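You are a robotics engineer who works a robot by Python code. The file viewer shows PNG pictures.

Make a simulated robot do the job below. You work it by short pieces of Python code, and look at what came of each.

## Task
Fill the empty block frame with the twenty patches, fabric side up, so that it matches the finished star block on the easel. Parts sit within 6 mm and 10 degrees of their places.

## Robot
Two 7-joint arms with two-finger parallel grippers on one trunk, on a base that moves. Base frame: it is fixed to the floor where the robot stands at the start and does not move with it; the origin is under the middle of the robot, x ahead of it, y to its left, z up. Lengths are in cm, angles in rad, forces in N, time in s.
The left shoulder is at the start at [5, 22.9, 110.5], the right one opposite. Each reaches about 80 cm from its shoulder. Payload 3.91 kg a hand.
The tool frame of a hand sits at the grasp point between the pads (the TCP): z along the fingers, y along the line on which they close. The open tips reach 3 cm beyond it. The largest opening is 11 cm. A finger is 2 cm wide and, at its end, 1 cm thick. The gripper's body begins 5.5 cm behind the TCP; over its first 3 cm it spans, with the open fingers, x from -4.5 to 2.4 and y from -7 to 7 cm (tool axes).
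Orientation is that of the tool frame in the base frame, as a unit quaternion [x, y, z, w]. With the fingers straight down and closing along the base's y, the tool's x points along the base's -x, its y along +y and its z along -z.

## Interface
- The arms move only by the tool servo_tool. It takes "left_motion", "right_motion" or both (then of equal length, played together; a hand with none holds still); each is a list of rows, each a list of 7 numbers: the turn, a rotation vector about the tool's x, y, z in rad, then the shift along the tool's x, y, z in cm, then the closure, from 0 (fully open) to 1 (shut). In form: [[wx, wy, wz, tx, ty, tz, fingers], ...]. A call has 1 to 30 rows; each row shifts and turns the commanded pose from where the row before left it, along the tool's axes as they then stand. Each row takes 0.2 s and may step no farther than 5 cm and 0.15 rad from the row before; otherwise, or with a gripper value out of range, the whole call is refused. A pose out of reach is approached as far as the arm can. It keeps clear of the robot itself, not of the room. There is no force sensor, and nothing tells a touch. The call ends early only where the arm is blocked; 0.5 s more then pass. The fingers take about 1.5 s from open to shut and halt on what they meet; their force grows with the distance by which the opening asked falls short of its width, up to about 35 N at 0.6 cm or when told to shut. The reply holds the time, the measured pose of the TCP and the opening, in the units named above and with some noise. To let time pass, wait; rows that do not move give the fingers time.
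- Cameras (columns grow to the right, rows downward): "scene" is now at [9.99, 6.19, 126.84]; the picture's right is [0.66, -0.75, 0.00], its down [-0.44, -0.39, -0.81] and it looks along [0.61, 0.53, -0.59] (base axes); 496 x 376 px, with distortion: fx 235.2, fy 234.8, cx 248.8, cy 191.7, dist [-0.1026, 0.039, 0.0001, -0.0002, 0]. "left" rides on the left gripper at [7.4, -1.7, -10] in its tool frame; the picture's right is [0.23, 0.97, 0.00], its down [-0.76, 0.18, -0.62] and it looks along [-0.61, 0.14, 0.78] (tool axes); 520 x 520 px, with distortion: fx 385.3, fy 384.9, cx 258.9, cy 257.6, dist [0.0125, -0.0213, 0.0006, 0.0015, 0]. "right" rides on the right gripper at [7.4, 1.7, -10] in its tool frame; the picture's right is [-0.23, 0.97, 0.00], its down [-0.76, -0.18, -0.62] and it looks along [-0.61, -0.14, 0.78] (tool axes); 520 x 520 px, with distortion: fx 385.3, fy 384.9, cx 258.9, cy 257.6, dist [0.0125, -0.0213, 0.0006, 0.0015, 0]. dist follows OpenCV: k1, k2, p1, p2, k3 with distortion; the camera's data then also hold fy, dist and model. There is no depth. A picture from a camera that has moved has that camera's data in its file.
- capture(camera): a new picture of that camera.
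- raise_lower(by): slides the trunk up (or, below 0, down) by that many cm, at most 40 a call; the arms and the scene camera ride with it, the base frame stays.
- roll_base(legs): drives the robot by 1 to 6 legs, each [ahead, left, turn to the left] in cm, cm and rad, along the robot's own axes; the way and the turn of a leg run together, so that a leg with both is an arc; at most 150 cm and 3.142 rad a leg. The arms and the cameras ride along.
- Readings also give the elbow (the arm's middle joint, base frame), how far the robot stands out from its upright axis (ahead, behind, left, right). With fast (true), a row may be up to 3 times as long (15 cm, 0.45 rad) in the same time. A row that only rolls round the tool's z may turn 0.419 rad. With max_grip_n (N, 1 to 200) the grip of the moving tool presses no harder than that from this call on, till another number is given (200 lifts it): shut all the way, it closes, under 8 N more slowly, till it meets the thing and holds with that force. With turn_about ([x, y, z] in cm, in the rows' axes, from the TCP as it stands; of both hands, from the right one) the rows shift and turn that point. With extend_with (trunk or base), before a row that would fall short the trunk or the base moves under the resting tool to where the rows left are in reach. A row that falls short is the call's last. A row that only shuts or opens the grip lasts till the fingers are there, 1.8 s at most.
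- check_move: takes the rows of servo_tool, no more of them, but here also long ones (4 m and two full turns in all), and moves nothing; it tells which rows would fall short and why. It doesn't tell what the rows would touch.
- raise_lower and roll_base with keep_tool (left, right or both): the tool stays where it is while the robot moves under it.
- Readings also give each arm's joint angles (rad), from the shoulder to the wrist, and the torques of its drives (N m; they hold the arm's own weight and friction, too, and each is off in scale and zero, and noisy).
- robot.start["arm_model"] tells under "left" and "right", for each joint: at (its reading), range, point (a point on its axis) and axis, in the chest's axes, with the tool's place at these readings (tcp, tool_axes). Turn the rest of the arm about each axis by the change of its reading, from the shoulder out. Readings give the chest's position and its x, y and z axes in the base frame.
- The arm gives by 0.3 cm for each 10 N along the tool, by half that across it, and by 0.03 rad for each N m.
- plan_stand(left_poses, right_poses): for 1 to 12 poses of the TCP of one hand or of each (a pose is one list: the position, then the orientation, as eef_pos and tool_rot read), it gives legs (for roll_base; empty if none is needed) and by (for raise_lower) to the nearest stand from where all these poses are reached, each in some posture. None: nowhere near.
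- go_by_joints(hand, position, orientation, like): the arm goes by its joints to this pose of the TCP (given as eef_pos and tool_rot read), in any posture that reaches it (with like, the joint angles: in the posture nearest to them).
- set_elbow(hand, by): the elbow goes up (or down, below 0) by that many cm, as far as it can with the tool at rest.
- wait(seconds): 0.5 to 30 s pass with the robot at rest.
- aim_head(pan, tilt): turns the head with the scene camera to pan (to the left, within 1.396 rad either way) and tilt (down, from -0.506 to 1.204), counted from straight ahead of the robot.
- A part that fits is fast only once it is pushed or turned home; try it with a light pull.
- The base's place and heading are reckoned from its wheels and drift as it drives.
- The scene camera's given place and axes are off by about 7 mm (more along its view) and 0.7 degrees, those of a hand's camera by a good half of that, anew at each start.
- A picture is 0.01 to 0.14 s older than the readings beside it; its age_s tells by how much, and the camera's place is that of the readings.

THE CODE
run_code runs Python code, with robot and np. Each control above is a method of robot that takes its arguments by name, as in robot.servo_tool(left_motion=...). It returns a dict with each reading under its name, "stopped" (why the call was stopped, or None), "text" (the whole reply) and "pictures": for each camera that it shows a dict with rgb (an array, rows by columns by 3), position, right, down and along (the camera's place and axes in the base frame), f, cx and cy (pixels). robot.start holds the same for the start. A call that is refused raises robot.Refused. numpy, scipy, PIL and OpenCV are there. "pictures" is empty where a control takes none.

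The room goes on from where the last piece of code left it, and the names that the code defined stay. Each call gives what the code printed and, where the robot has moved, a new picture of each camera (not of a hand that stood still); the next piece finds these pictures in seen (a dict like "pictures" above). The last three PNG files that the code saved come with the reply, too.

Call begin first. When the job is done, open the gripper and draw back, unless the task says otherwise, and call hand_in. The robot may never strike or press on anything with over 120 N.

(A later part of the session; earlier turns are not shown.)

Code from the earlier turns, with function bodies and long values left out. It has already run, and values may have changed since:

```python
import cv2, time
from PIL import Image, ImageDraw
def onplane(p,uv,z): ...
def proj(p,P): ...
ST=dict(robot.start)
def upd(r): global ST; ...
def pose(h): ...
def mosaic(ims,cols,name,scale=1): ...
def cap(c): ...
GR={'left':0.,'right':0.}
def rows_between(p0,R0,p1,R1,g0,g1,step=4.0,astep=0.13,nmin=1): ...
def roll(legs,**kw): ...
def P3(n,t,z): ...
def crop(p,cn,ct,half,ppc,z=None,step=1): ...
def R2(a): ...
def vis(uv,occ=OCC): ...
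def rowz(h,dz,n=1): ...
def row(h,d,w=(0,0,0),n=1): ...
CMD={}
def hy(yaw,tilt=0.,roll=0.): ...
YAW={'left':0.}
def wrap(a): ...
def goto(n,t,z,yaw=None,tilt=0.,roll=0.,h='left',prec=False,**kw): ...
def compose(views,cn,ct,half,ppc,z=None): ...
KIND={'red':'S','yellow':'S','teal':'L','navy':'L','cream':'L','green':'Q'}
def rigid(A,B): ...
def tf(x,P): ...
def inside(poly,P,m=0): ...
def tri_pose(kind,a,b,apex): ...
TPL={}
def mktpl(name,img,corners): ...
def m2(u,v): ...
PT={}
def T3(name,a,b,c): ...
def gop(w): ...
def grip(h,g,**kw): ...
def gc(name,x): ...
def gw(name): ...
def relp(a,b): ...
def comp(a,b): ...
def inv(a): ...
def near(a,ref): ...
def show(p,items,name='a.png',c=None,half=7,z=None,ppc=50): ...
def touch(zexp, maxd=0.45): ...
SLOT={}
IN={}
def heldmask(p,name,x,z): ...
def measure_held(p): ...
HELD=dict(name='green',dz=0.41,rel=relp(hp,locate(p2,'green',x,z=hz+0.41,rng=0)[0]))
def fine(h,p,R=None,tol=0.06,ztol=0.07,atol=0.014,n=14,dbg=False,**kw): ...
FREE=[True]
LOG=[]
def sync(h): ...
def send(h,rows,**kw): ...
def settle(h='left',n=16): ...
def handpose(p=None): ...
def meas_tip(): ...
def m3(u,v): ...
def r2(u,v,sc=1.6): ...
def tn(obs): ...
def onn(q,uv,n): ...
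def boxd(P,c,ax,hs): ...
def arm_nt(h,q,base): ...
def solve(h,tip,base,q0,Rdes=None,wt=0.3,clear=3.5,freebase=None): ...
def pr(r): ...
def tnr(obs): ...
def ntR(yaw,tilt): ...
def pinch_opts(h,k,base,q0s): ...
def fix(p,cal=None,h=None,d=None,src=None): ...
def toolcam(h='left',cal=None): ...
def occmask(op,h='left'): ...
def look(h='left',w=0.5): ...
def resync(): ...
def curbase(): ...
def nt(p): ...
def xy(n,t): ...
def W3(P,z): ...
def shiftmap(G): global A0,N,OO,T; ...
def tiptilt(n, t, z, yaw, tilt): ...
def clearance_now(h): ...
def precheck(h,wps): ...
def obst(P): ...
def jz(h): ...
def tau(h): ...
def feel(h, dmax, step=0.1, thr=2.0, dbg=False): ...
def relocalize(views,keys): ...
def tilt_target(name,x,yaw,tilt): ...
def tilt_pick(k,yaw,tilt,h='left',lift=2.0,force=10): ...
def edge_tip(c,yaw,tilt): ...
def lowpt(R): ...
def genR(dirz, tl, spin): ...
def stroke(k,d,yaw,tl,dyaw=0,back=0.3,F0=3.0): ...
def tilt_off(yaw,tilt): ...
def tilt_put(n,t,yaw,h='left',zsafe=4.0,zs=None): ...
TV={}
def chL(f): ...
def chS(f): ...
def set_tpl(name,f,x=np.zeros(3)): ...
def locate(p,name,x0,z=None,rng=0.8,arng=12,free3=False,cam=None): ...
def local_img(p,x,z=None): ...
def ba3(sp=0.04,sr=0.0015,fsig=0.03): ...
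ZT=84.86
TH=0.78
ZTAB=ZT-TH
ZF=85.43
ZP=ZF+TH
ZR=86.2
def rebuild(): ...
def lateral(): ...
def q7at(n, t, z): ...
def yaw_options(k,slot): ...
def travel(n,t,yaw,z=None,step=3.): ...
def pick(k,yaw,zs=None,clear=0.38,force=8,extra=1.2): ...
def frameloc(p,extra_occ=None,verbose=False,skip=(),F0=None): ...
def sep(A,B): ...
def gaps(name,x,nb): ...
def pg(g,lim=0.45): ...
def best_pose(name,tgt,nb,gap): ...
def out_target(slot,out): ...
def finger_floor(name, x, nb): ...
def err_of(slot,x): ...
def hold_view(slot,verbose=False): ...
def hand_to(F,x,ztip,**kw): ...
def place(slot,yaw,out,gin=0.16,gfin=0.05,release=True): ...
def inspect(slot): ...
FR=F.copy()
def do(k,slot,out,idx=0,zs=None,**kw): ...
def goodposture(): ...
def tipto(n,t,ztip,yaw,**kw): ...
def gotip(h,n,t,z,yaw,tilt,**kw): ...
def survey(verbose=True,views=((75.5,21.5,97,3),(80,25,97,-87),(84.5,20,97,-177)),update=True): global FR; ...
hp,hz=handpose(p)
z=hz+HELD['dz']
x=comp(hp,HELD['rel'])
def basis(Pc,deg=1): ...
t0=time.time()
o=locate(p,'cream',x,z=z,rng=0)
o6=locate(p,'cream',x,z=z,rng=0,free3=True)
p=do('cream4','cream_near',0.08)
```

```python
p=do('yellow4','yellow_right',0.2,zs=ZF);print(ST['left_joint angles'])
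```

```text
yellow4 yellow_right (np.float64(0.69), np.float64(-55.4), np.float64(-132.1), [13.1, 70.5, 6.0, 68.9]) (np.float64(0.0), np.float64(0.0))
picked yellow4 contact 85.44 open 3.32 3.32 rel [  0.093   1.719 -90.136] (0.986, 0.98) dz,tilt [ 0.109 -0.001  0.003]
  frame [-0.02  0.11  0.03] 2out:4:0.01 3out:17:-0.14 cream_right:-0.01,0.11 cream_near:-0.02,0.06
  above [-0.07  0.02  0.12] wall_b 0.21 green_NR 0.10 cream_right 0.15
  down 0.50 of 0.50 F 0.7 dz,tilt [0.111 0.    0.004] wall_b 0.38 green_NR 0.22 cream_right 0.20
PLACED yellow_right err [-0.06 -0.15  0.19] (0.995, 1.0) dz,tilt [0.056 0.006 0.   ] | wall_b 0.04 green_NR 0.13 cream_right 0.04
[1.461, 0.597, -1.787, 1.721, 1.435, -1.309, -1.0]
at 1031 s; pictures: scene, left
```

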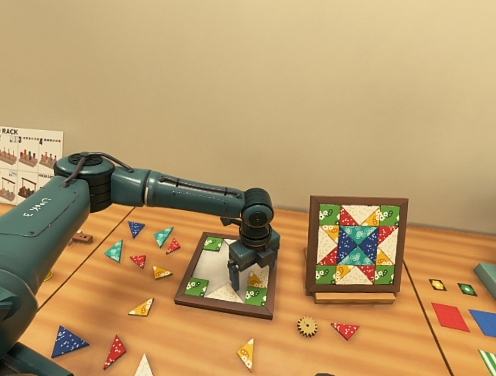

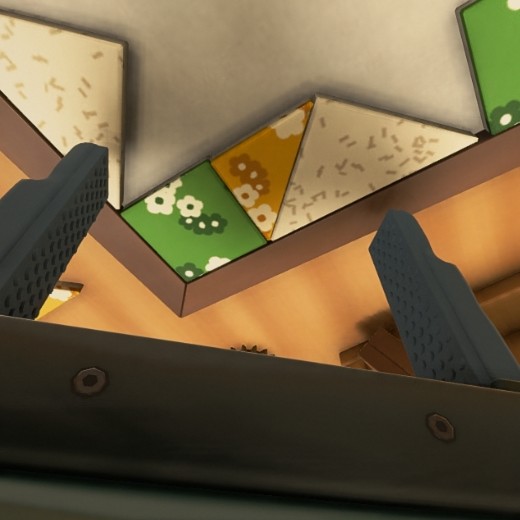

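```python
p=do('red2','red_right',0.2);print(ST['left_joint angles']);assert not HELD
p=do('yellow2','yellow_far',0.2);print(ST['left_joint angles'])
```

```text
Traceback (most recent call last):
  File "code97", line 2, in <module>
    p=do('red2','red_right',0.2);print(ST['left_joint angles']);assert not HELD
  File "code85", line 3, in do
    op,e=yaw_options(k,slot);print(k,slot,op[idx],e)
                                          ~~^^^^^
IndexError: list index out of range
at 1031 s; pictures: none, as the robot has not moved
```

```python
import itertools
def assign(keys,slots):
    C={(k,s):yaw_options(k,s)[0] for k in keys for s in slots}
    best=min(itertools.permutations(slots,len(keys)),key=lambda pm:sum(C[k,s][0][0] if C[k,s] else 99 for k,s in zip(keys,pm)))
    for k,s in zip(keys,best): print(k,PT[k][1].round(1),s,C[k,s][:1])
    return dict(zip(keys,best))
AR=assign(['red1','red2','red3','red4'],['red_far','red_left','red_near','red_right'])
AY=assign(['yellow1','yellow2','yellow3'],['yellow_far','yellow_left','yellow_near'])
```

```text
red1 [ 53.9  40.6 -75.6] red_near [(np.float64(0.71), np.float64(-165.6), np.float64(-132.1), [38.2, 48.4, 9.3, 66.3])]
red2 [  70.5   -8.8 -176.6] red_far [(np.float64(0.67), np.float64(-86.6), np.float64(-132.1), [5.8, 61.6, 15.3, 78.4])]
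red3 [ 84.8  41.8 -85.7] red_left [(np.float64(0.41), np.float64(4.3), np.float64(-42.1), [20.3, 73.4, 18.9, 65.2])]
red4 [ 76.2  48.5 -24.3] red_right [(np.float64(0.83), np.float64(-114.3), np.float64(-42.1), [25.9, 69.9, 5.2, 73.3])]
yellow1 [  64.8   39.9 -126.2] yellow_far [(np.float64(0.13), np.float64(-36.2), np.float64(-42.1), [33.9, 52.6, 7.6, 75.7])]
yellow2 [60.3 11.2 96.4] yellow_near [(np.float64(0.8), np.float64(6.4), np.float64(-42.1), [15.3, 48.7, 17.4, 62.8])]
yellow3 [ 75.9  39.8 170.9] yellow_left [(np.float64(1.24), np.float64(-99.1), np.float64(47.9), [29.3, 66.7, 15.2, 76.1])]
at 1031 s; pictures: none, as the robot has not moved
```

```python
p=do('red2','red_far',0.2);print(ST['left_joint angles']);assert not HELD
p=do('red4','red_right',0.2);print(ST['left_joint angles'])
```

```text
red2 red_far (np.float64(0.67), np.float64(-86.6), np.float64(-132.1), [5.8, 61.6, 15.3, 78.4]) (np.float64(0.0), np.float64(0.0))
picked red2 contact 83.98 open 3.29 3.29 rel [  0.047   1.702 -89.872] (0.987, 0.98) dz,tilt [ 0.116 -0.005  0.001]
  frame [-0.01  0.08  0.02] 0out:29:0.01 1in:10:0.09 green_FL:-0.02,0.07
  above [-0.02 -0.08  0.11] wall_a 0.22 green_FL 0.20 cream_far 0.09
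  down 0.50 of 0.50 F 0.1 dz,tilt [ 0.113 -0.007  0.001] wall_a 0.26 green_FL 0.12 cream_far 0.20
PLACED red_far err [0.11 0.12 0.04] (0.997, 1.0) dz,tilt [-0.001 -0.002 -0.004] | wall_a 0.09 green_FL 0.09 cream_far 0.23
  neighbours differ {'cream_far': [-0.0, -0.12, -0.19]}
[1.461, 0.717, -1.754, 1.388, 1.534, -1.302, -1.475]
red4 red_right (np.float64(0.83), np.float64(-114.3), np.float64(-42.1), [25.9, 69.9, 5.2, 73.3]) (np.float64(0.0), np.float64(0.0))
picked red4 contact 84.03 open 3.33 3.33 rel [ 0.039 -1.692 90.066] (0.983, 1.0) dz,tilt [ 0.084  0.002 -0.009]
  frame [-0.   -0.02  0.05] 0out:11:0.02 3out:13:0.06 green_FR:0.07,0.02 cream_right:-0.09,-0.04 cream_far:0.04,0.07 yellow_right:-0.11,-0.05
  above [ 0.03 -0.01  0.12] wall_b 0.18 green_FR 0.22 cream_right 0.26 yellow_right 0.41
  down 0.50 of 0.50 F -0.6 dz,tilt [ 0.096 -0.    -0.008] wall_b 0.19 green_FR 0.20 cream_right 0.27 yellow_right 0.43
PLACED red_right err [ 0.09 -0.08  0.38] (0.997, 1.0) dz,tilt [ 0.048 -0.003 -0.002] | wall_b 0.13 green_FR 0.13 cream_right 0.33 yellow_right 0.38
  neighbours differ {'cream_right': [-0.1, -0.08, -0.18], 'red_far': [0.03, 0.11, 0.0]}
[1.452, 0.504, -1.731, 1.391, 1.503, -1.339, 0.318]
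at 1090 s; pictures: scene, left
```

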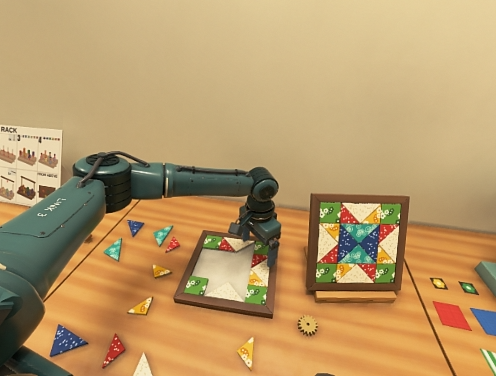

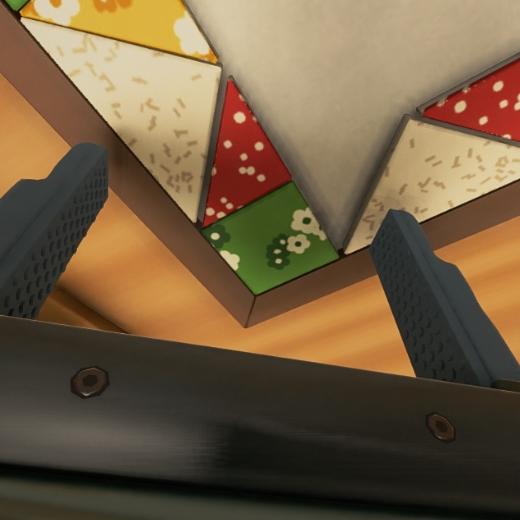

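```python
import inspect as _ins
TIPGAP=0.17
def place(slot,yaw,out,gin=0.16,gfin=0.05,release=True):
    name=HELD['name'];assert name==SLOT[slot][0];cl=HELD['clear'];tgt=out_target(slot,out)
    xin=best_pose(name,tgt,{k:v for k,v in IN.items() if k!=slot},gin);hp=comp(comp(FR,xin),inv(HELD['rel']))
    travel(*hp[:2],near(hp[2],yaw),step=2.5);hand_to(FR,xin,ZP+cl+0.7,step=1.2)
    for zt in(ZP+cl+0.25,ZP+cl+0.2):
        p,F,nb,xh=hold_view(slot);xin=best_pose(name,tgt,nb,gin);hand_to(F,xin,zt,step=0.4)
    p,F,nb,xh=hold_view(slot,True);g=gaps(name,xh,nb);print('  above',err_of(slot,xh).round(2),pg(g))
    xin=best_pose(name,tgt,nb,gin)
    if min(g.values())<min(gaps(name,xin,nb).values())-0.05: hand_to(F,xin,ZP+cl+0.2,step=0.4)
    zf=finger_floor(name,best_pose(name,tgt,nb,gfin),nb);zend=max(zf+TIPGAP,ZF+cl+0.08);tot=ZP+cl+0.2-zend;n=int(np.ceil(tot/0.12))
    d,Fz=feel('left',tot,step=tot/n,thr=1.8);FREE[0]=False
    try:
        p,F,nb,xh=hold_view(slot);hz=handpose()[1];o6=locate(p,name,comp(F,xh),z=hz+HELD['dz'],rng=0,free3=True)[0]
        print('  down %.2f of %.2f F %.1f'%(d,tot,Fz),'dz,tilt',o6[3:].round(3),pg(gaps(name,xh,nb)))
        if tot-d>0.15 or o6[3]>0.2 or np.abs(o6[4:]).max()>0.03: print('  CAUGHT, not released');return p
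        xf=best_pose(name,tgt,nb,gfin)
        if np.abs((xf-xh)*[1,1,0.08]).max()>0.03: hand_to(F,xf,hz+(0.05 if Fz>1.8 else 0),step=0.15)
        if not release: return p
        grip('left',gop(ST['left_opening']+0.55),max_grip_n=200);upd(robot.wait(seconds=0.5))
        tipto(*handpose()[0][:2],ZP+2.5,handpose()[0][2]+360*round((YAW['left']-handpose()[0][2])/360),step=0.8)
    finally: FREE[0]=True
    grip('left',gop(10));IN[slot]=xf;PT.pop(HELD['k'],None);HELD.clear()
    return inspect(slot)
ims=survey(verbose=False)
p=do('yellow1','yellow_far',0.2);print(ST['left_joint angles']);assert not HELD
p=do('yellow2','yellow_near',0.2);print(ST['left_joint angles'])
```

```text
FR [80.056 20.673  2.903]
green_FR 3 [ 0.14 -0.15 -0.02] [0.01 0.02 0.12]
green_FL 3 [ 0.13  0.17 -0.01] [0.03 0.01 0.12]
green_NL 3 [-0.11  0.19 -0.08] [0.03 0.02 0.17]
green_NR 3 [-0.14 -0.09  0.07] [0.02 0.02 0.17]
cream_right 3 [-0.15 -0.17  0.1 ] [0.02 0.02 0.13]
cream_far 3 [   2.64    1.38 -120.08] [  0.02   0.01 169.59]
cream_near 3 [-0.1  -0.11  0.14] [0.01 0.03 0.17]
yellow_right 3 [-0.12 -0.19  0.28] [0.01 0.01 0.13]
red_far 3 [ 0.18  0.17 -0.02] [0.02 0.01 0.15]
red_right 3 [ 0.11 -0.11  0.34] [0.01 0.01 0.15]
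yellow1 yellow_far (np.float64(0.13), np.float64(-36.2), np.float64(-42.1), [33.9, 52.6, 7.6, 75.7]) (np.float64(0.0), np.float64(0.0))
picked yellow1 contact 84.19 open 3.33 3.33 rel [ -0.059   1.707 -89.879] (0.992, 0.98) dz,tilt [0.036 0.001 0.002]
  frame [-0.09 -0.07  0.01] 0out:18:-0.04 3out:4:0.12 cream_right:-0.14,-0.07 red_far:-0.12,0.01 red_right:-0.12,-0.05
  above [ 0.11 -0.11 -0.1 ] wall_a 0.08 green_FR 0.14 red_far 0.45 red_right 0.16
  down 0.41 of 0.41 F -0.4 dz,tilt [0.029 0.003 0.003] wall_a 0.14 green_FR 0.14 red_right 0.12
PLACED yellow_far err [ 0.14 -0.12  0.05] (0.993, 1.0) dz,tilt [0.101 0.001 0.002] | wall_a 0.05 green_FR 0.11 red_right 0.25
  neighbours differ {'cream_right': [-0.11, 0.0, 0.0], 'red_far': [-0.1, 0.07, 0.1], 'red_right': [-0.09, 0.01, 0.03]}
[1.363, 0.52, -1.595, 1.281, 1.433, -1.398, 0.192]
yellow2 yellow_near (np.float64(0.81), np.float64(6.4), np.float64(-42.1), [15.3, 48.7, 17.4, 62.8]) (np.float64(0.0), np.float64(0.0))
picked yellow2 contact 84.18 open 3.3 3.3 rel [-0.044 -1.72  89.821] (0.99, 1.0) dz,tilt [ 0.014  0.002 -0.003]
  frame [ 0.04 -0.01  0.04] 1out:14:0.03 1in:16:0.01 green_NL:0.05,-0.06 cream_near:0.04,-0.12
  above [-0.01  0.13 -0.11] wall_a 0.19 green_NL 0.11 cream_near 0.41
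  down 0.41 of 0.41 F 0.2 dz,tilt [0.046 0.001 0.002] wall_a 0.18 green_NL 0.11 cream_near 0.42
PLACED yellow_near err [-0.14  0.13  0.04] (0.994, 1.0) dz,tilt [ 0.105 -0.008  0.006] | wall_a 0.06 green_NL 0.13 cream_near 0.30
  neighbours differ {'red_far': [0.07, -0.09, -0.03]}
[1.342, 0.941, -1.674, 1.953, 1.333, -1.358, 0.464]
at 1154 s; pictures: scene, left
```

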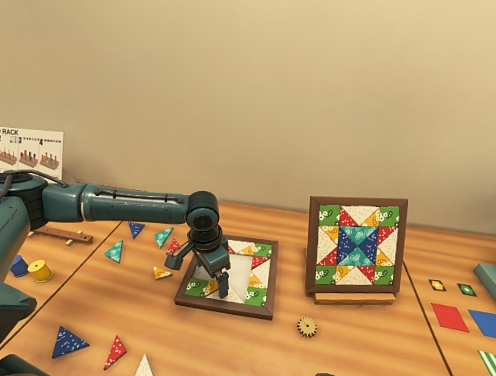

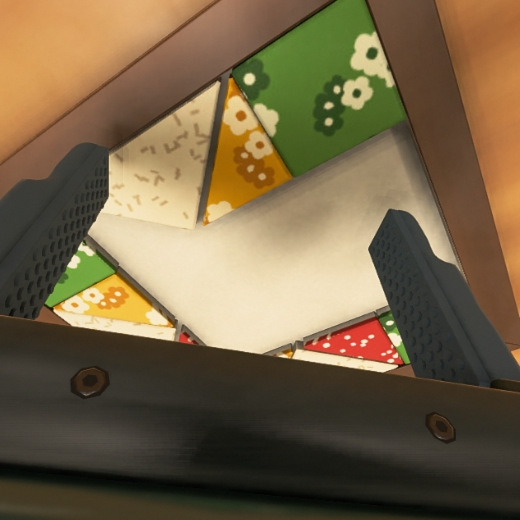

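```python
L=np.array(LOG);print(len(L))
for i in range(len(L)-240,len(L),15): print(i,L[i:i+15,3:].mean(0).round(3),L[i:i+15,:3].mean(0).round(0))
def unwrap_slot(k,x): x=np.array(x,float);x[2]=near(x[2],SLOT[k][1][2]);return x
_fl=frameloc
def frameloc(p,extra_occ=None,verbose=False,skip=()):
    F,m=_fl(p,extra_occ,verbose,skip);return F,{k:unwrap_slot(k,v) for k,v in m.items()}
def inspect(slot):
    name=SLOT[slot][0];p=look();F,m=frameloc(p,skip=[slot],verbose=False)
    o=locate(p,name,comp(F,IN[slot]),z=ZP,rng=0.6,arng=6);o6=locate(p,name,o[0],z=ZP,rng=0,free3=True);IN[slot]=unwrap_slot(slot,relp(F,o[0]));nb=dict(IN);nb.update(m);nb.pop(slot)
    print('PLACED',slot,'err',err_of(slot,IN[slot]).round(2),o[1:],'dz,tilt',o6[0][3:].round(3),'|',pg(gaps(name,IN[slot],nb)))
    mv={k:(v-IN[k]).round(2).tolist() for k,v in m.items() if np.abs((v-IN[k])*[1,1,0.08]).max()>0.12}
    if mv: print('  neighbours differ',mv)
    for k,v in m.items(): IN[k]=(IN[k]+v)/2
    return p
IN['cream_far']=SLOT['cream_far'][1]+[0.08,-0.08,0]
for k in IN: IN[k]=unwrap_slot(k,IN[k])
print(ST['chest position'],pose('left')[0]-CMD['left'][0])
```

```text
393
153 [-0.062  0.042  0.034 -0.001 -0.001  0.   ] [94. 16. 91.]
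168 [ 0.061  0.02   0.036 -0.001 -0.001  0.002] [91. 22. 90.]
183 [ 0.074 -0.038 -0.024 -0.001  0.001  0.001] [74. 40. 91.]
198 [ 0.004 -0.034 -0.005 -0.001 -0.001 -0.   ] [80. 39. 96.]
213 [-0.012 -0.006  0.016 -0.     0.    -0.   ] [ 70.  46. 104.]
228 [-0.045  0.01  -0.025  0.001  0.002 -0.003] [80. 42. 93.]
243 [-0.046  0.009 -0.017  0.001 -0.    -0.002] [76. 13. 90.]
258 [ 0.099 -0.011  0.056  0.002 -0.001 -0.002] [95. 50. 91.]
273 [ 0.03   0.019  0.015  0.001 -0.001 -0.001] [77. 22. 99.]
288 [-0.021 -0.031  0.004 -0.002 -0.003  0.004] [ 76.  22. 100.]
303 [ 0.083 -0.027 -0.017  0.001 -0.001 -0.   ] [65. 11. 91.]
318 [ 0.092 -0.008 -0.053 -0.    -0.001  0.001] [70. 35. 90.]
333 [ 0.036 -0.033 -0.061  0.002 -0.002 -0.002] [77. 19. 91.]
348 [-0.003 -0.022 -0.109 -0.001 -0.001 -0.   ] [76. 15. 90.]
363 [-0.038 -0.04  -0.109  0.001 -0.002  0.002] [74. 32. 92.]
378 [ 0.002 -0.02  -0.176  0.    -0.001  0.004] [70. 18. 91.]
[24.99, 18.24, 122.11] [-0.039  0.004 -0.08 ]
at 1154 s; pictures: none, as the robot has not moved
```

```python
def zfix(dz,h='left'): p,R=CMD[h];CMD[h]=(p-[0,0,dz],R)
def pick(k,yaw,zs=None,clear=0.40,force=8,extra=1.2):
    zs=ZTAB if zs is None else zs;name,x=PT[k];per=90 if KIND[name]=='Q' else 180
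    snap=lambda x:yaw+((x[2]+90-yaw+per/2)%per-per/2)
    grip('left',gop(gw(name)+extra),max_grip_n=200)
    travel(*gc(name,x),snap(x));tipto(*gc(name,x),zs+2.2,snap(x),step=1.5)
    p=look();o=locate(p,name,x,z=zs+TH,rng=0.8,arng=6);assert o[1]>0.9,o
    dzv=locate(p,name,o[0],z=zs+TH,rng=0,free3=True)[0][3];assert abs(dzv)<0.35;zfix(0.7*dzv);p['tp']=CMD['left'][0]
    x=locate(p,name,o[0],z=zs+TH,rng=0)[0];PT[k][1]=x;c=gc(name,x);y=snap(x)
    tipto(*c,zs+1.1,y,step=0.7);tipto(*c,zs+0.35,y,step=0.38)
    d,F=feel('left',0.8);zc=zs+0.35-d+F/20;assert F>2 and abs(zc-zs)<0.25,(zc,F)
    zc=(zc+zs)/2
    tipto(*c,zc+clear,y);grip('left',1.0,max_grip_n=force);upd(robot.wait(seconds=0.5));o1=ST['left_opening']
    tipto(*c,zc+clear+1.5,y,step=0.6);p=look();hp,hz=handpose(p);dz=TH-clear
    o=locate(p,name,x,z=hz+dz,rng=0.4,arng=3);o6=locate(p,name,o[0],z=hz+dz,rng=0,free3=True);dz+=0.8*o6[0][3];o=locate(p,name,o[0],z=hz+dz,rng=0)
    HELD.clear();HELD.update(k=k,name=name,dz=dz,clear=TH-dz,rel=relp(hp,o[0]))
    print('picked',k,'dzv %.2f contact %.2f'%(dzv,2*zc-zs),'open',ST['left_opening'],'rel',HELD['rel'].round(2),o[1:],'grip depth %.2f'%dz,'tilt',o6[0][4:]);assert o[1]>0.9 and abs(ST['left_opening']-gw(name))<0.35
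    return p
tipto(72,26,97,-42)
r=roll([[0,0,0.19]]);resync();print(curbase())
tipto(76,22,97,0,g=0.);settle('left',20)
p=look();A=[];B=[]
for k,x in IN.items():
    nm=SLOT[k][0];w=comp(FR,x)
    if vis(proj(fix(p),W3(tf(w,TPL[nm]['P']),ZP)),p['occ']).mean()<0.8: continue
    o=locate(p,nm,w,z=ZP,rng=1.2,arng=3)
    if o[1]>0.88: A.append(gc(nm,w));B.append(gc(nm,o[0]))
G=rigid(np.array(A),np.array(B));print(G,len(A),np.abs(tf(G,np.array(A))-B).max(),tf(G,FR[None,:2])-FR[:2]);shiftmap(G)
ims=survey(verbose=False)
```

```text
base [24.88, 18.23, 0.418] nt [29.843  7.954] dt 1.20 ['stands out: [44.0, 29.5, 54.9, 57.7]']
(np.float64(30.019776878137865), np.float64(7.884354958820997), np.float64(0.0398529883601062), np.float64(122.51))
[ 0.018 -0.12   0.047] 9 0.0817105549050936 [[ 0.001 -0.054]]
FR [79.942 20.691  2.949]
green_FR 3 [ 0.09 -0.12  0.04] [0.02 0.01 0.06]
green_FL 3 [ 0.07  0.1  -0.01] [0.04 0.01 0.09]
green_NL 3 [-0.09  0.13 -0.12] [0.02 0.03 0.1 ]
green_NR 3 [-0.12 -0.08  0.06] [0.04 0.01 0.06]
cream_right 3 [-0.15 -0.14  0.17] [0.02 0.01 0.04]
cream_far 3 [ 0.07 -0.07  0.  ] [0.03 0.01 0.11]
cream_near 3 [-0.08 -0.13  0.14] [0.03 0.02 0.06]
yellow_right 3 [-0.11 -0.17  0.29] [0.02 0.01 0.06]
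red_far 3 [ 0.12  0.13 -0.05] [0.03 0.01 0.04]
red_right 3 [ 0.08 -0.08  0.35] [0.01 0.01 0.05]
yellow_far 3 [ 0.17 -0.15 -0.04] [0.02 0.01 0.06]
yellow_near 3 [-0.1   0.14  0.15] [0.02 0.02 0.02]
at 1179 s; pictures: scene, right, left
```

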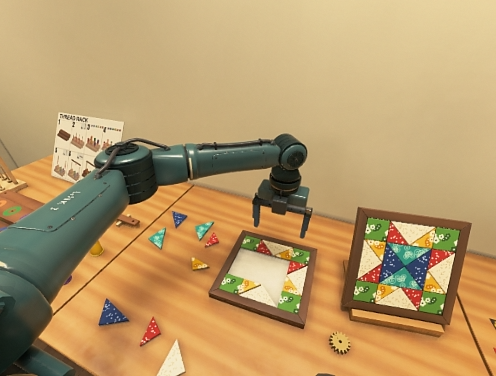

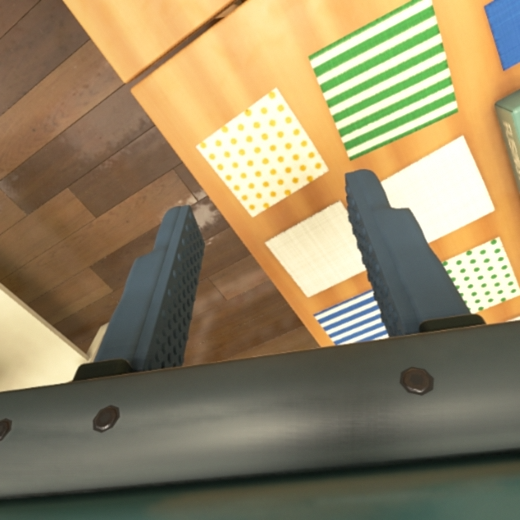

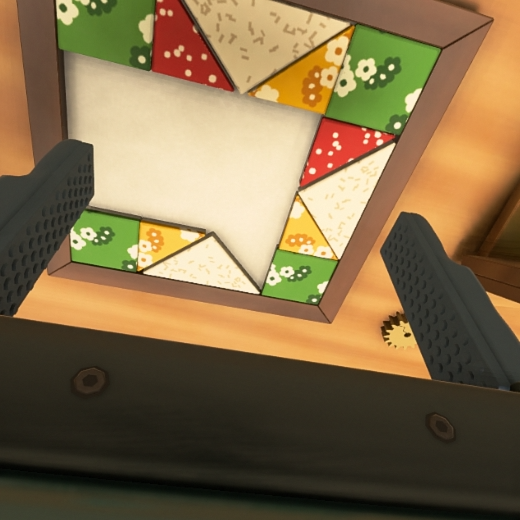

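```python
def chk(wps,h='left'):
    p0,R0=CMD[h];rows=[]
    for w in wps:
        p1,R1=P3(w[0],w[1],w[2]+3),hy(w[3]);rows+=rows_between(p0,R0,p1,R1,GR[h],GR[h],8,0.5);p0,R0=p1,R1
    t=robot.check_move(**{h+'_motion':rows})['text'];print(t);return t.startswith('every')
c=gc('cream',PT['cream1'][1]);print(yaw_options('cream1','cream_left'),YAW)
tipto(70,28,ZR+4,-176)
if chk([(*c,ZR+4,-176),(*c,ZTAB-0.3,-176)]):
    p=do('cream1','cream_left',0.08);print(ST['left_joint angles'])
```

```text
([(np.float64(0.98), np.float64(-175.9), np.float64(-177.1), [34.2, 45.0, 19.6, 74.1]), (np.float64(2.54), np.float64(4.1), np.float64(2.9), [32.9, 38.9, 19.4, 68.0])], (np.float64(0.81), np.float64(0.0))) {'left': -177, 'right': np.float64(-109.09647173519551)}
left hand would fall short: row 3, 4 (row 3: joint 4 at its end (1 is at the shoulder); short by 3.9 cm and 0.0 rad; another posture of the arm reaches the last pose; with extend_with the robot looks for a place from which the rows are in reach)
at 1180 s; pictures: scene, left
```

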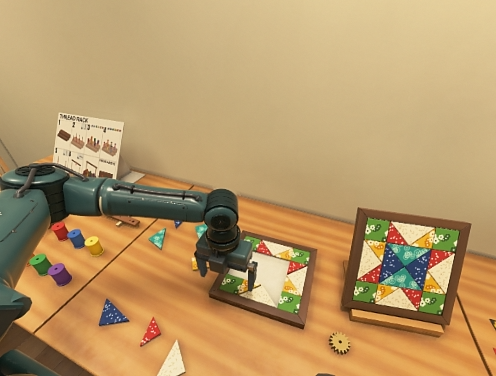

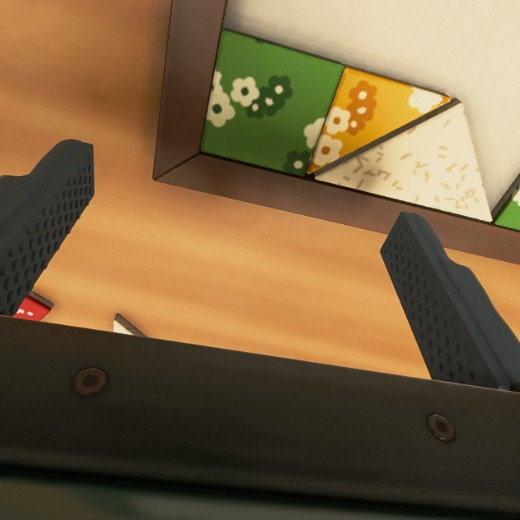

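```python
r=upd(robot.raise_lower(by=5));resync();print(r['stopped'],ST['chest position'])
settle('left',16)
tipto(62,29,ZR+3,-176)
if chk([(*c,ZR+4,-176),(*c,ZTAB-0.3,-176)]):
    p=do('cream1','cream_left',0.08);print(ST['left_joint angles'])
```

```text
None [25.07, 18.25, 127.14]
left hand would fall short: row 2 (row 2: joint 4 at its end (1 is at the shoulder); short by 0.5 cm and 0.0 rad; another posture of the arm reaches the last pose; with extend_with the robot looks for a place from which the rows are in reach)
at 1192 s; pictures: scene, right, left
```

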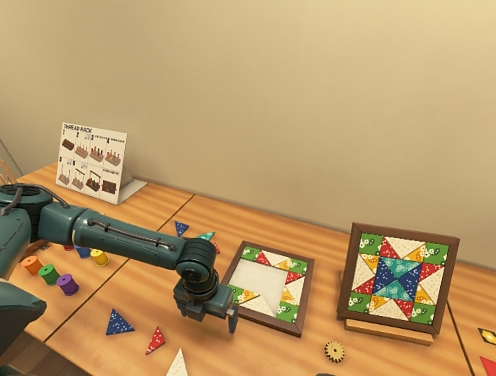

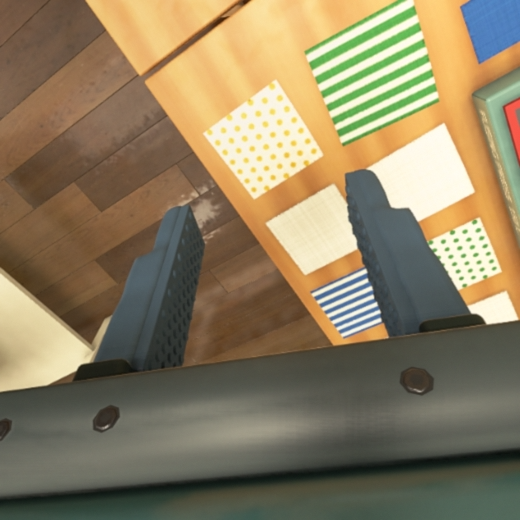

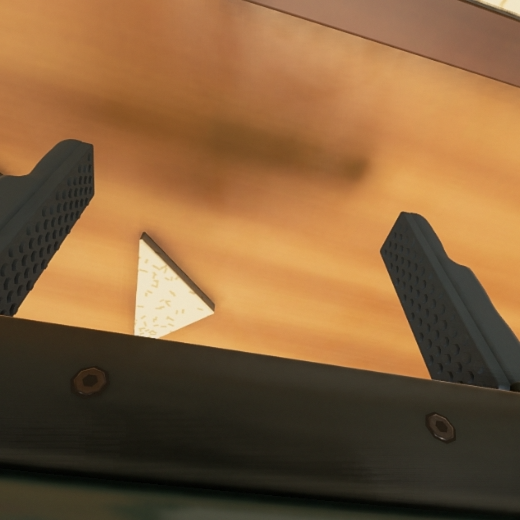

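```python
TZ=[ZR+4]
def travel(n,t,yaw,z=None,step=3.):
    z=TZ[0] if z is None else z;hp,hz=handpose()
    if hz<z-0.05: tipto(*hp[:2],z,None,step=1.5)
    return tipto(n,t,z,yaw,step=step,astep=0.12)
tipto(60,29,ZTAB+2.6,-176,step=1.5)
if chk([(*c,ZTAB+2.6,-176),(*c,ZTAB-0.3,-176)]):
    TZ[0]=ZTAB+2.6
    try: pick('cream1',-176)
    finally: TZ[0]=ZR+4
    tipto(60,29,ZTAB+2.4,None,step=2);print(ST['left_joint angles'])
    p=place('cream_left',-177,0.08);print(ST['left_joint angles'])
```

```text
every row is in reach
Traceback (most recent call last):
  File "code105", line 10, in <module>
    try: pick('cream1',-176)
         ~~~~^^^^^^^^^^^^^^^
  File "code102", line 8, in pick
    p=look();o=locate(p,name,x,z=zs+TH,rng=0.8,arng=6);assert o[1]>0.9,o
                                                              ^^^^^^^^
AssertionError: (array([ 50.356,  33.554, -80.088]), 0.14, 1.0)
at 1196 s; pictures: scene, left
```

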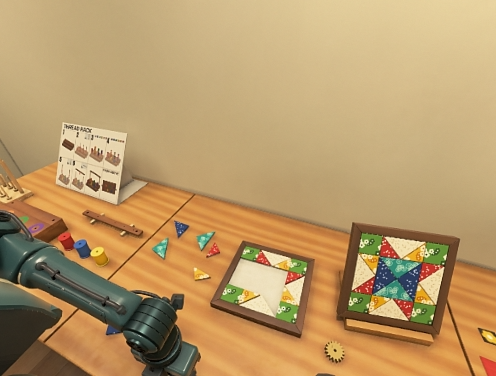

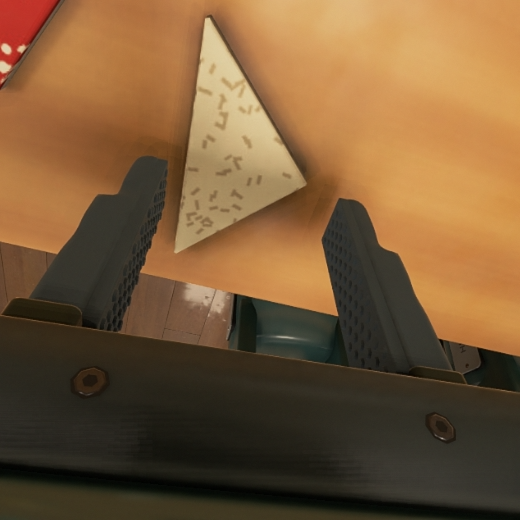

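```python
p=look();x=PT['cream1'][1]
C=nt(onplane(fix(p),[[206,15],[174,255],[307,184]],ZT));x1=tri_pose('L',*C);print(x,x1)
print(locate(p,'cream',x1,rng=0),locate(p,'cream',x1,rng=0.8,arng=6))
a=Image.fromarray(local_img(p,x1).astype(np.uint8))
mosaic([a.crop((20,20,700,450)),Image.fromarray(TPL['cream']['img'].astype(np.uint8)).crop((20,20,700,450))],1,'a.png',1.2)
```

```text
[ 50.307  32.751 -85.92 ] [ 50.745  32.985 -85.584]
(array([ 50.74 ,  33.007, -85.836]), 0.972, 1.0) (array([ 50.74 ,  33.007, -85.836]), 0.972, 1.0)
at 1197 s; pictures: scene, a.png
```

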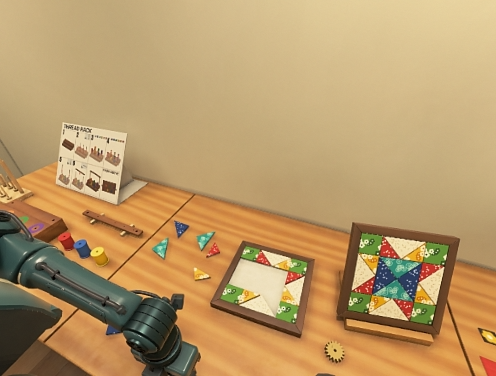

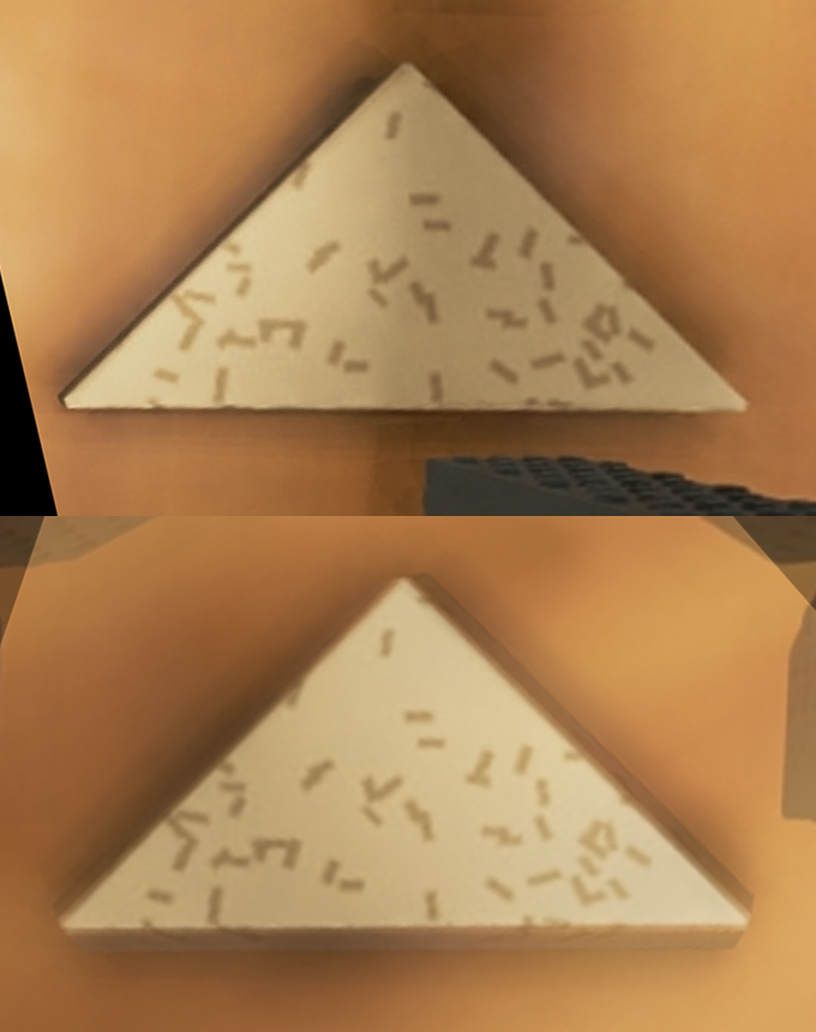

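```python
PT['cream1'][1]=np.array([50.74,33.007,-85.836])
TZ[0]=ZTAB+2.2
try: pick('cream1',-176)
finally: TZ[0]=ZR+4
tipto(60,29,ZTAB+2.4,None,step=2);print(ST['left_joint angles'])
p=place('cream_left',-177,0.08);print(ST['left_joint angles'])
```

```text
picked cream1 dzv -0.01 contact 84.04 open 4.79 rel [ 0.02 -2.44 90.13] (0.962, 1.0) grip depth 0.37 tilt [-0.008  0.009]
[1.171, 0.942, -1.833, 2.166, 1.03, -1.244, -1.763]
  frame [ 0.07 -0.    0.08] 1out:9:0.05 green_NL:0.02,-0.02 yellow_right:0.09,-0.12 red_far:0.15,0.01 yellow_near:0.04,-0.04
  above [ 0.08 -0.09 -0.01] wall_b 0.21 green_FL 0.17 green_NL 0.39
  down 0.44 of 0.44 F 0.2 dz,tilt [ 0.006 -0.008  0.01 ] wall_b 0.18 green_FL 0.11
PLACED cream_left err [-0.05  0.05  0.16] (0.983, 1.0) dz,tilt [ 0.004 -0.005  0.005] | wall_b 0.06 green_FL 0.31 green_NL 0.22
[1.297, 0.607, -1.688, 1.44, 1.375, -1.276, -2.255]
at 1221 s; pictures: scene, left
```

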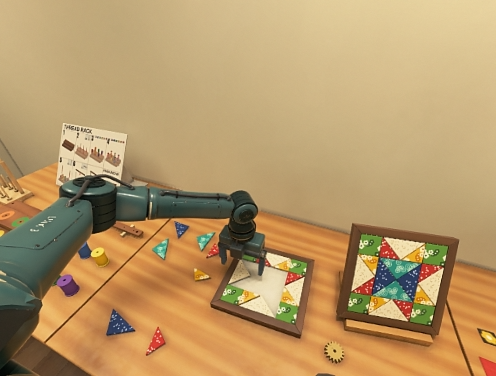

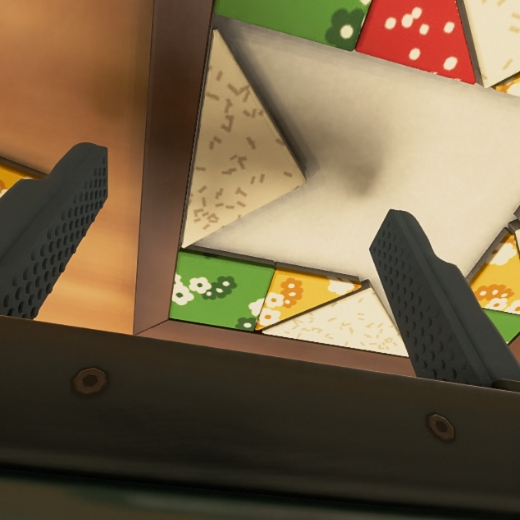

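```python
p=do('red1','red_near',0.2);print(ST['left_joint angles']);assert not HELD and ST['left_joint angles'][0]>0.7
p=do('yellow3','yellow_left',0.2);print(ST['left_joint angles']);assert not HELD
p=do('red3','red_left',0.2);print(ST['left_joint angles'])
```

```text
red1 red_near (np.float64(0.71), np.float64(-165.6), np.float64(-132.1), [38.2, 48.4, 9.3, 66.2]) (np.float64(0.0), np.float64(0.0))
picked red1 dzv -0.05 contact 84.07 open 3.33 rel [ 0.   -1.7  89.97] (0.993, 1.0) grip depth 0.39 tilt [-0.001 -0.008]
  frame [0.05 0.07 0.  ] 2out:12:-0.04 3out:11:-0.04 green_NR:0.06,0.06 cream_right:0.10,0.05 cream_near:0.05,0.11 yellow_near:0.03,0.12
  above [ 0.02 -0.07  0.18] wall_a 0.22 green_NR 0.12 cream_near 0.15 yellow_right 0.25 yellow_near 0.44
  down 0.42 of 0.42 F 0.3 dz,tilt [ 0.008 -0.005 -0.005] wall_a 0.23 green_NR 0.12 cream_near 0.16 yellow_right 0.25
PLACED red_near err [-0.14 -0.05 -0.39] (0.997, 1.0) dz,tilt [0.035 0.001 0.   ] | wall_a 0.05 green_NR 0.12 cream_near 0.05 yellow_right 0.23 yellow_near 0.36
[1.225, 0.419, -1.642, 1.595, 1.248, -1.375, -1.124]
yellow3 yellow_left (np.float64(1.2), np.float64(-99.1), np.float64(47.9), [29.3, 66.7, 15.3, 76.0]) (np.float64(0.0), np.float64(0.0))
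picked yellow3 dzv 0.01 contact 84.05 open 3.32 rel [  0.07   1.71 -90.11] (0.994, 0.98) grip depth 0.45 tilt [0.002 0.002]
  frame [ 0.16 -0.02 -0.01] 0out:4:0.20 1out:17:-0.01 cream_far:0.18,-0.07 red_far:0.15,-0.03 cream_left:0.10,-0.00
  above [-0.02  0.09 -0.07] wall_b 0.11 green_FL 0.19 red_far 0.27 cream_left 0.15
  down 0.36 of 0.36 F 0.1 dz,tilt [0.018 0.001 0.002] wall_b 0.14 green_FL 0.20 red_far 0.27 cream_left 0.19
PLACED yellow_left err [ 0.07  0.1  -0.52] (0.989, 1.0) dz,tilt [0.128 0.01  0.003] | wall_b 0.11 green_FL 0.10 red_far 0.18 cream_left 0.20
[1.147, 0.475, -1.393, 1.21, 1.227, -1.422, 1.531]
red3 red_left (np.float64(0.36), np.float64(4.3), np.float64(-42.1), [20.3, 73.4, 19.0, 65.1]) (np.float64(0.0), np.float64(0.0))
picked red3 dzv 0.02 contact 84.04 open 3.3 rel [  0.01   1.69 -89.51] (0.991, 0.98) grip depth 0.40 tilt [0.005 0.01 ]
  frame [ 0.1  -0.03  0.16] 1out:32:0.04 green_NL:0.06,-0.04 cream_near:0.11,-0.09 yellow_near:0.09,-0.08 red_near:0.14,-0.14
  above [ 0.06 -0.09  0.17] wall_b 0.29 green_NL 0.27 yellow_near 0.28 cream_left 0.10 yellow_left 0.32
  down 0.41 of 0.41 F -0.1 dz,tilt [0.03  0.001 0.009] wall_b 0.28 green_NL 0.09 yellow_near 0.14 cream_left 0.17 yellow_left 0.39
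PLACED red_left err [-0.16  0.14 -0.48] (0.997, 1.0) dz,tilt [-0.016  0.003  0.008] | wall_b 0.04 green_NL 0.09 yellow_near 0.14 cream_left 0.05 yellow_left 0.40
[1.169, 0.658, -1.532, 1.609, 1.244, -1.382, 0.195]
at 1304 s; pictures: scene, left
```

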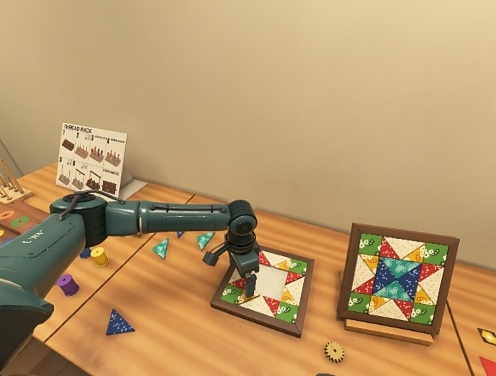

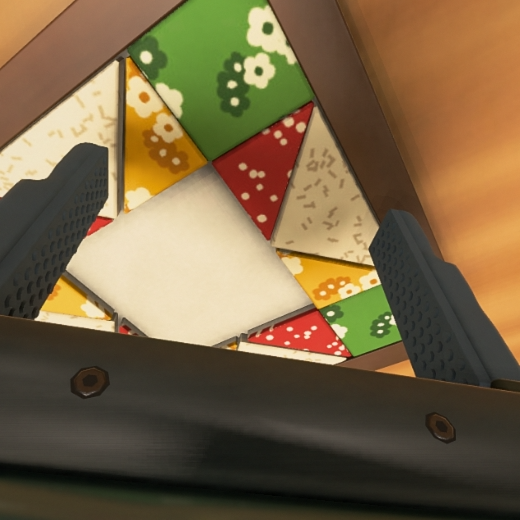

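```python
ims=survey(verbose=False)
print(yaw_options('navy1','navy_right'),yaw_options('navy1','navy_left'))
op,e=yaw_options('navy1','navy_right');c=gc('navy',PT['navy1'][1])
tipto(68,40,ZR+4,op[0][1])
if chk([(*c,ZR+4,op[0][1]),(*c,ZTAB-0.3,op[0][1])]):
    pick('navy1',op[0][1]);print(ST['left_joint angles'])
    travel(72,30,op[0][2]);print(ST['left_joint angles'])
```

```text
FR [80.006 20.671  2.941]
green_FR 3 [ 0.12 -0.17 -0.01] [0.02 0.03 0.11]
green_FL 3 [0.1  0.13 0.01] [0.02 0.03 0.03]
green_NL 3 [-0.14  0.16 -0.04] [0.02 0.02 0.04]
green_NR 3 [-0.12 -0.07  0.11] [0.03 0.02 0.07]
cream_right 3 [-0.15 -0.16 -0.02] [0.01 0.03 0.05]
cream_far 3 [ 0.11 -0.09 -0.03] [0.02 0.01 0.06]
cream_near 3 [-0.1  -0.1   0.01] [0.02 0.01 0.05]
yellow_right 3 [-0.11 -0.18  0.23] [0.02 0.02 0.03]
red_far 3 [ 0.15  0.14 -0.06] [0.02 0.02 0.02]
red_right 3 [ 0.09 -0.12  0.3 ] [0.01 0.02 0.02]
yellow_far 3 [ 0.2  -0.18 -0.07] [0.02 0.02 0.05]
yellow_near 3 [-0.11  0.15  0.12] [0.02 0.01 0.07]
cream_left 3 [-0.08  0.06  0.21] [0.   0.03 0.02]
red_near 3 [-0.13 -0.06 -0.41] [0.02 0.01 0.01]
yellow_left 3 [ 0.12  0.11 -0.47] [0.01 0.02 0.05]
red_left 3 [-0.15  0.16 -0.57] [0.01 0.02 0.04]
([(np.float64(1.07), np.float64(78.9), np.float64(2.9), [46.6, 45.6, 9.4, 68.5]), (np.float64(1.25), np.float64(-101.1), np.float64(-177.1), [49.5, 45.2, 9.6, 74.6])], (np.float64(0.0), np.float64(0.0))) ([(np.float64(1.1), np.float64(-101.1), np.float64(2.9), [49.5, 45.2, 14.4, 68.3]), (np.float64(2.04), np.float64(78.9), np.float64(-177.1), [46.6, 45.6, 14.6, 74.4])], (np.float64(0.0), np.float64(0.0)))
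every row is in reach
picked navy1 dzv 0.01 contact 84.08 open 4.79 rel [-0.08 -2.44 89.77] (0.996, 1.0) grip depth 0.40 tilt [-0.    -0.004]
[0.656, 1.644, -1.438, 2.107, 1.157, -0.885, 1.965]
[1.054, 0.808, -1.388, 1.799, 1.185, -1.468, 0.997]
at 1337 s; pictures: scene, left
```

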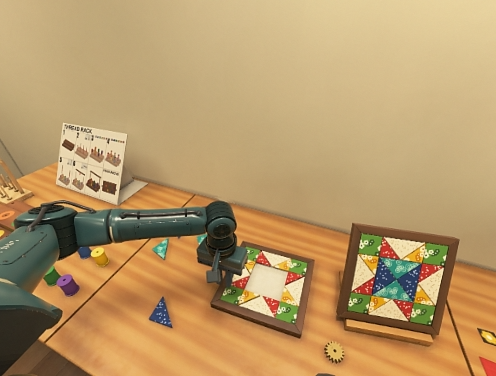

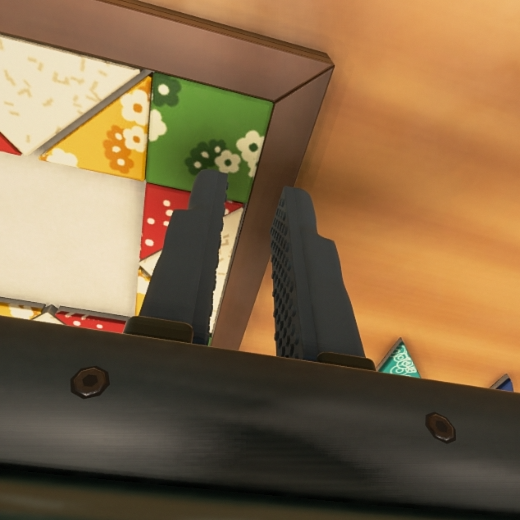

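```python
HELD.clear();grip('left',gop(10),max_grip_n=200)
sc_=cap('scene');print(nt(onplane(sc_,[[161,314]],ZT)))
tipto(62,42,ZR+5,-60,step=2);p=look()
crop(p,60,43,10,35,step=5).save('a.png');print(ST['left_joint angles'])
```

```text
[[60.947 44.056]]
[1.026, 1.337, -1.475, 2.131, 1.223, -1.274, -0.241]
at 1342 s; pictures: scene, left, a.png
```

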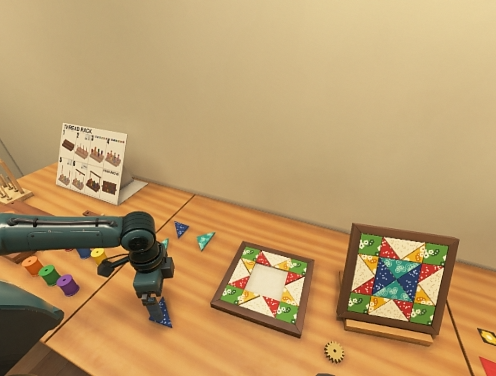

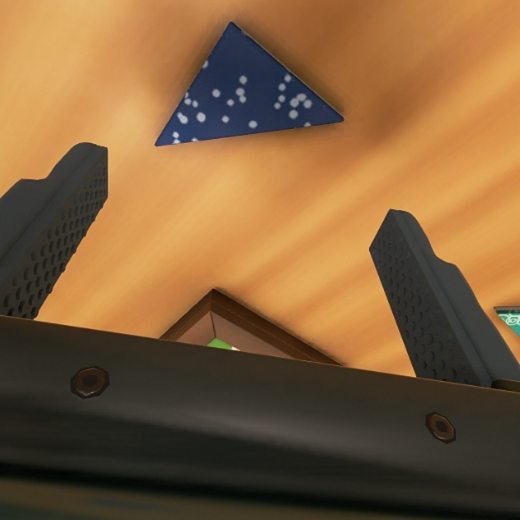

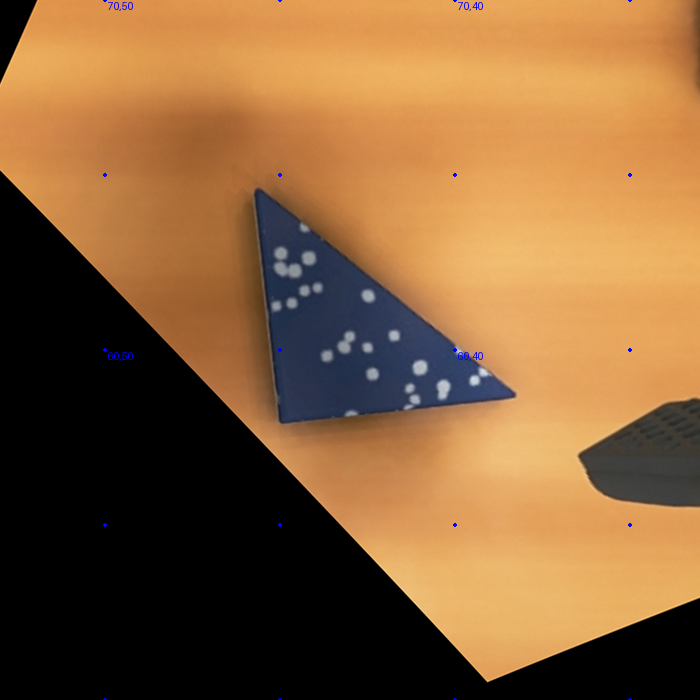

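```python
m4=lambda u,v:np.array([70-v/35,53-u/35])
x=tri_pose('L',m4(256,187),m4(518,395),m4(280,424));o=locate(p,'navy',x);print(o);PT['navy1'][1]=o[0]
def travel(n,t,yaw,z=None,step=3.):
    z=TZ[0] if z is None else z;hp,hz=handpose()
    if HELD:
        w0=ST['left_opening']
        if hz<z-1.0: tipto(*hp[:2],z-1.0,None,step=0.7)
        r=tipto(n,t,z-1.0,yaw,step=1.2,astep=0.06);assert abs(ST['left_opening']-w0)<0.2,'lost it';return r
    if hz<z-0.05: tipto(*hp[:2],z,None,step=1.5)
    return tipto(n,t,z,yaw,step=step,astep=0.12)
def do(k,slot,out,idx=0,zs=None,**kw):
    op,e=yaw_options(k,slot);print(k,slot,op[idx],e)
    pick(k,op[idx][1],zs=zs,force=12,clear=0.36);return place(slot,op[idx][2],out,**kw)
p=do('navy1','navy_right',0.17);print(ST['left_joint angles'])
```

```text
(array([ 61.748,  41.907, 141.403]), 0.998, 1.0)
navy1 navy_right (np.float64(0.76), np.float64(51.4), np.float64(2.9), [39.4, 53.0, 9.4, 68.5]) (np.float64(0.0), np.float64(0.0))
picked navy1 dzv 0.09 contact 84.03 open 4.75 rel [-0.   -2.44 90.19] (0.994, 0.99) grip depth 0.41 tilt [-0.008 -0.007]
  frame [ 0.03  0.02 -0.14] cream_right:-0.05,-0.03 cream_far:0.10,-0.01 yellow_right:-0.06,-0.01 yellow_far:0.06,-0.04 yellow_near:-0.01,0.06 cream_left:0.08,0.08 yellow_left:0.09,0.06 red_left:0.03,0.07
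  above [-0.08 -0.05  0.16] green_FR 0.37 green_NR 0.23 cream_right 0.30 yellow_right 0.26 red_right 0.18 red_near 0.26
  down 0.40 of 0.40 F 0.0 dz,tilt [-0.005 -0.006 -0.008] green_FR 0.39 green_NR 0.21 cream_right 0.31 yellow_right 0.26 red_right 0.16 red_near 0.24
PLACED navy_right err [ 0.05 -0.11  0.07] (0.996, 1.0) dz,tilt [-0.014  0.001 -0.007] | green_FR 0.25 green_NR 0.35 cream_right 0.19 yellow_right 0.16 red_right 0.12 yellow_far 0.33 red_near 0.38
[1.166, 0.347, -1.478, 1.309, 1.218, -1.428, 0.981]
at 1374 s; pictures: scene, left
```

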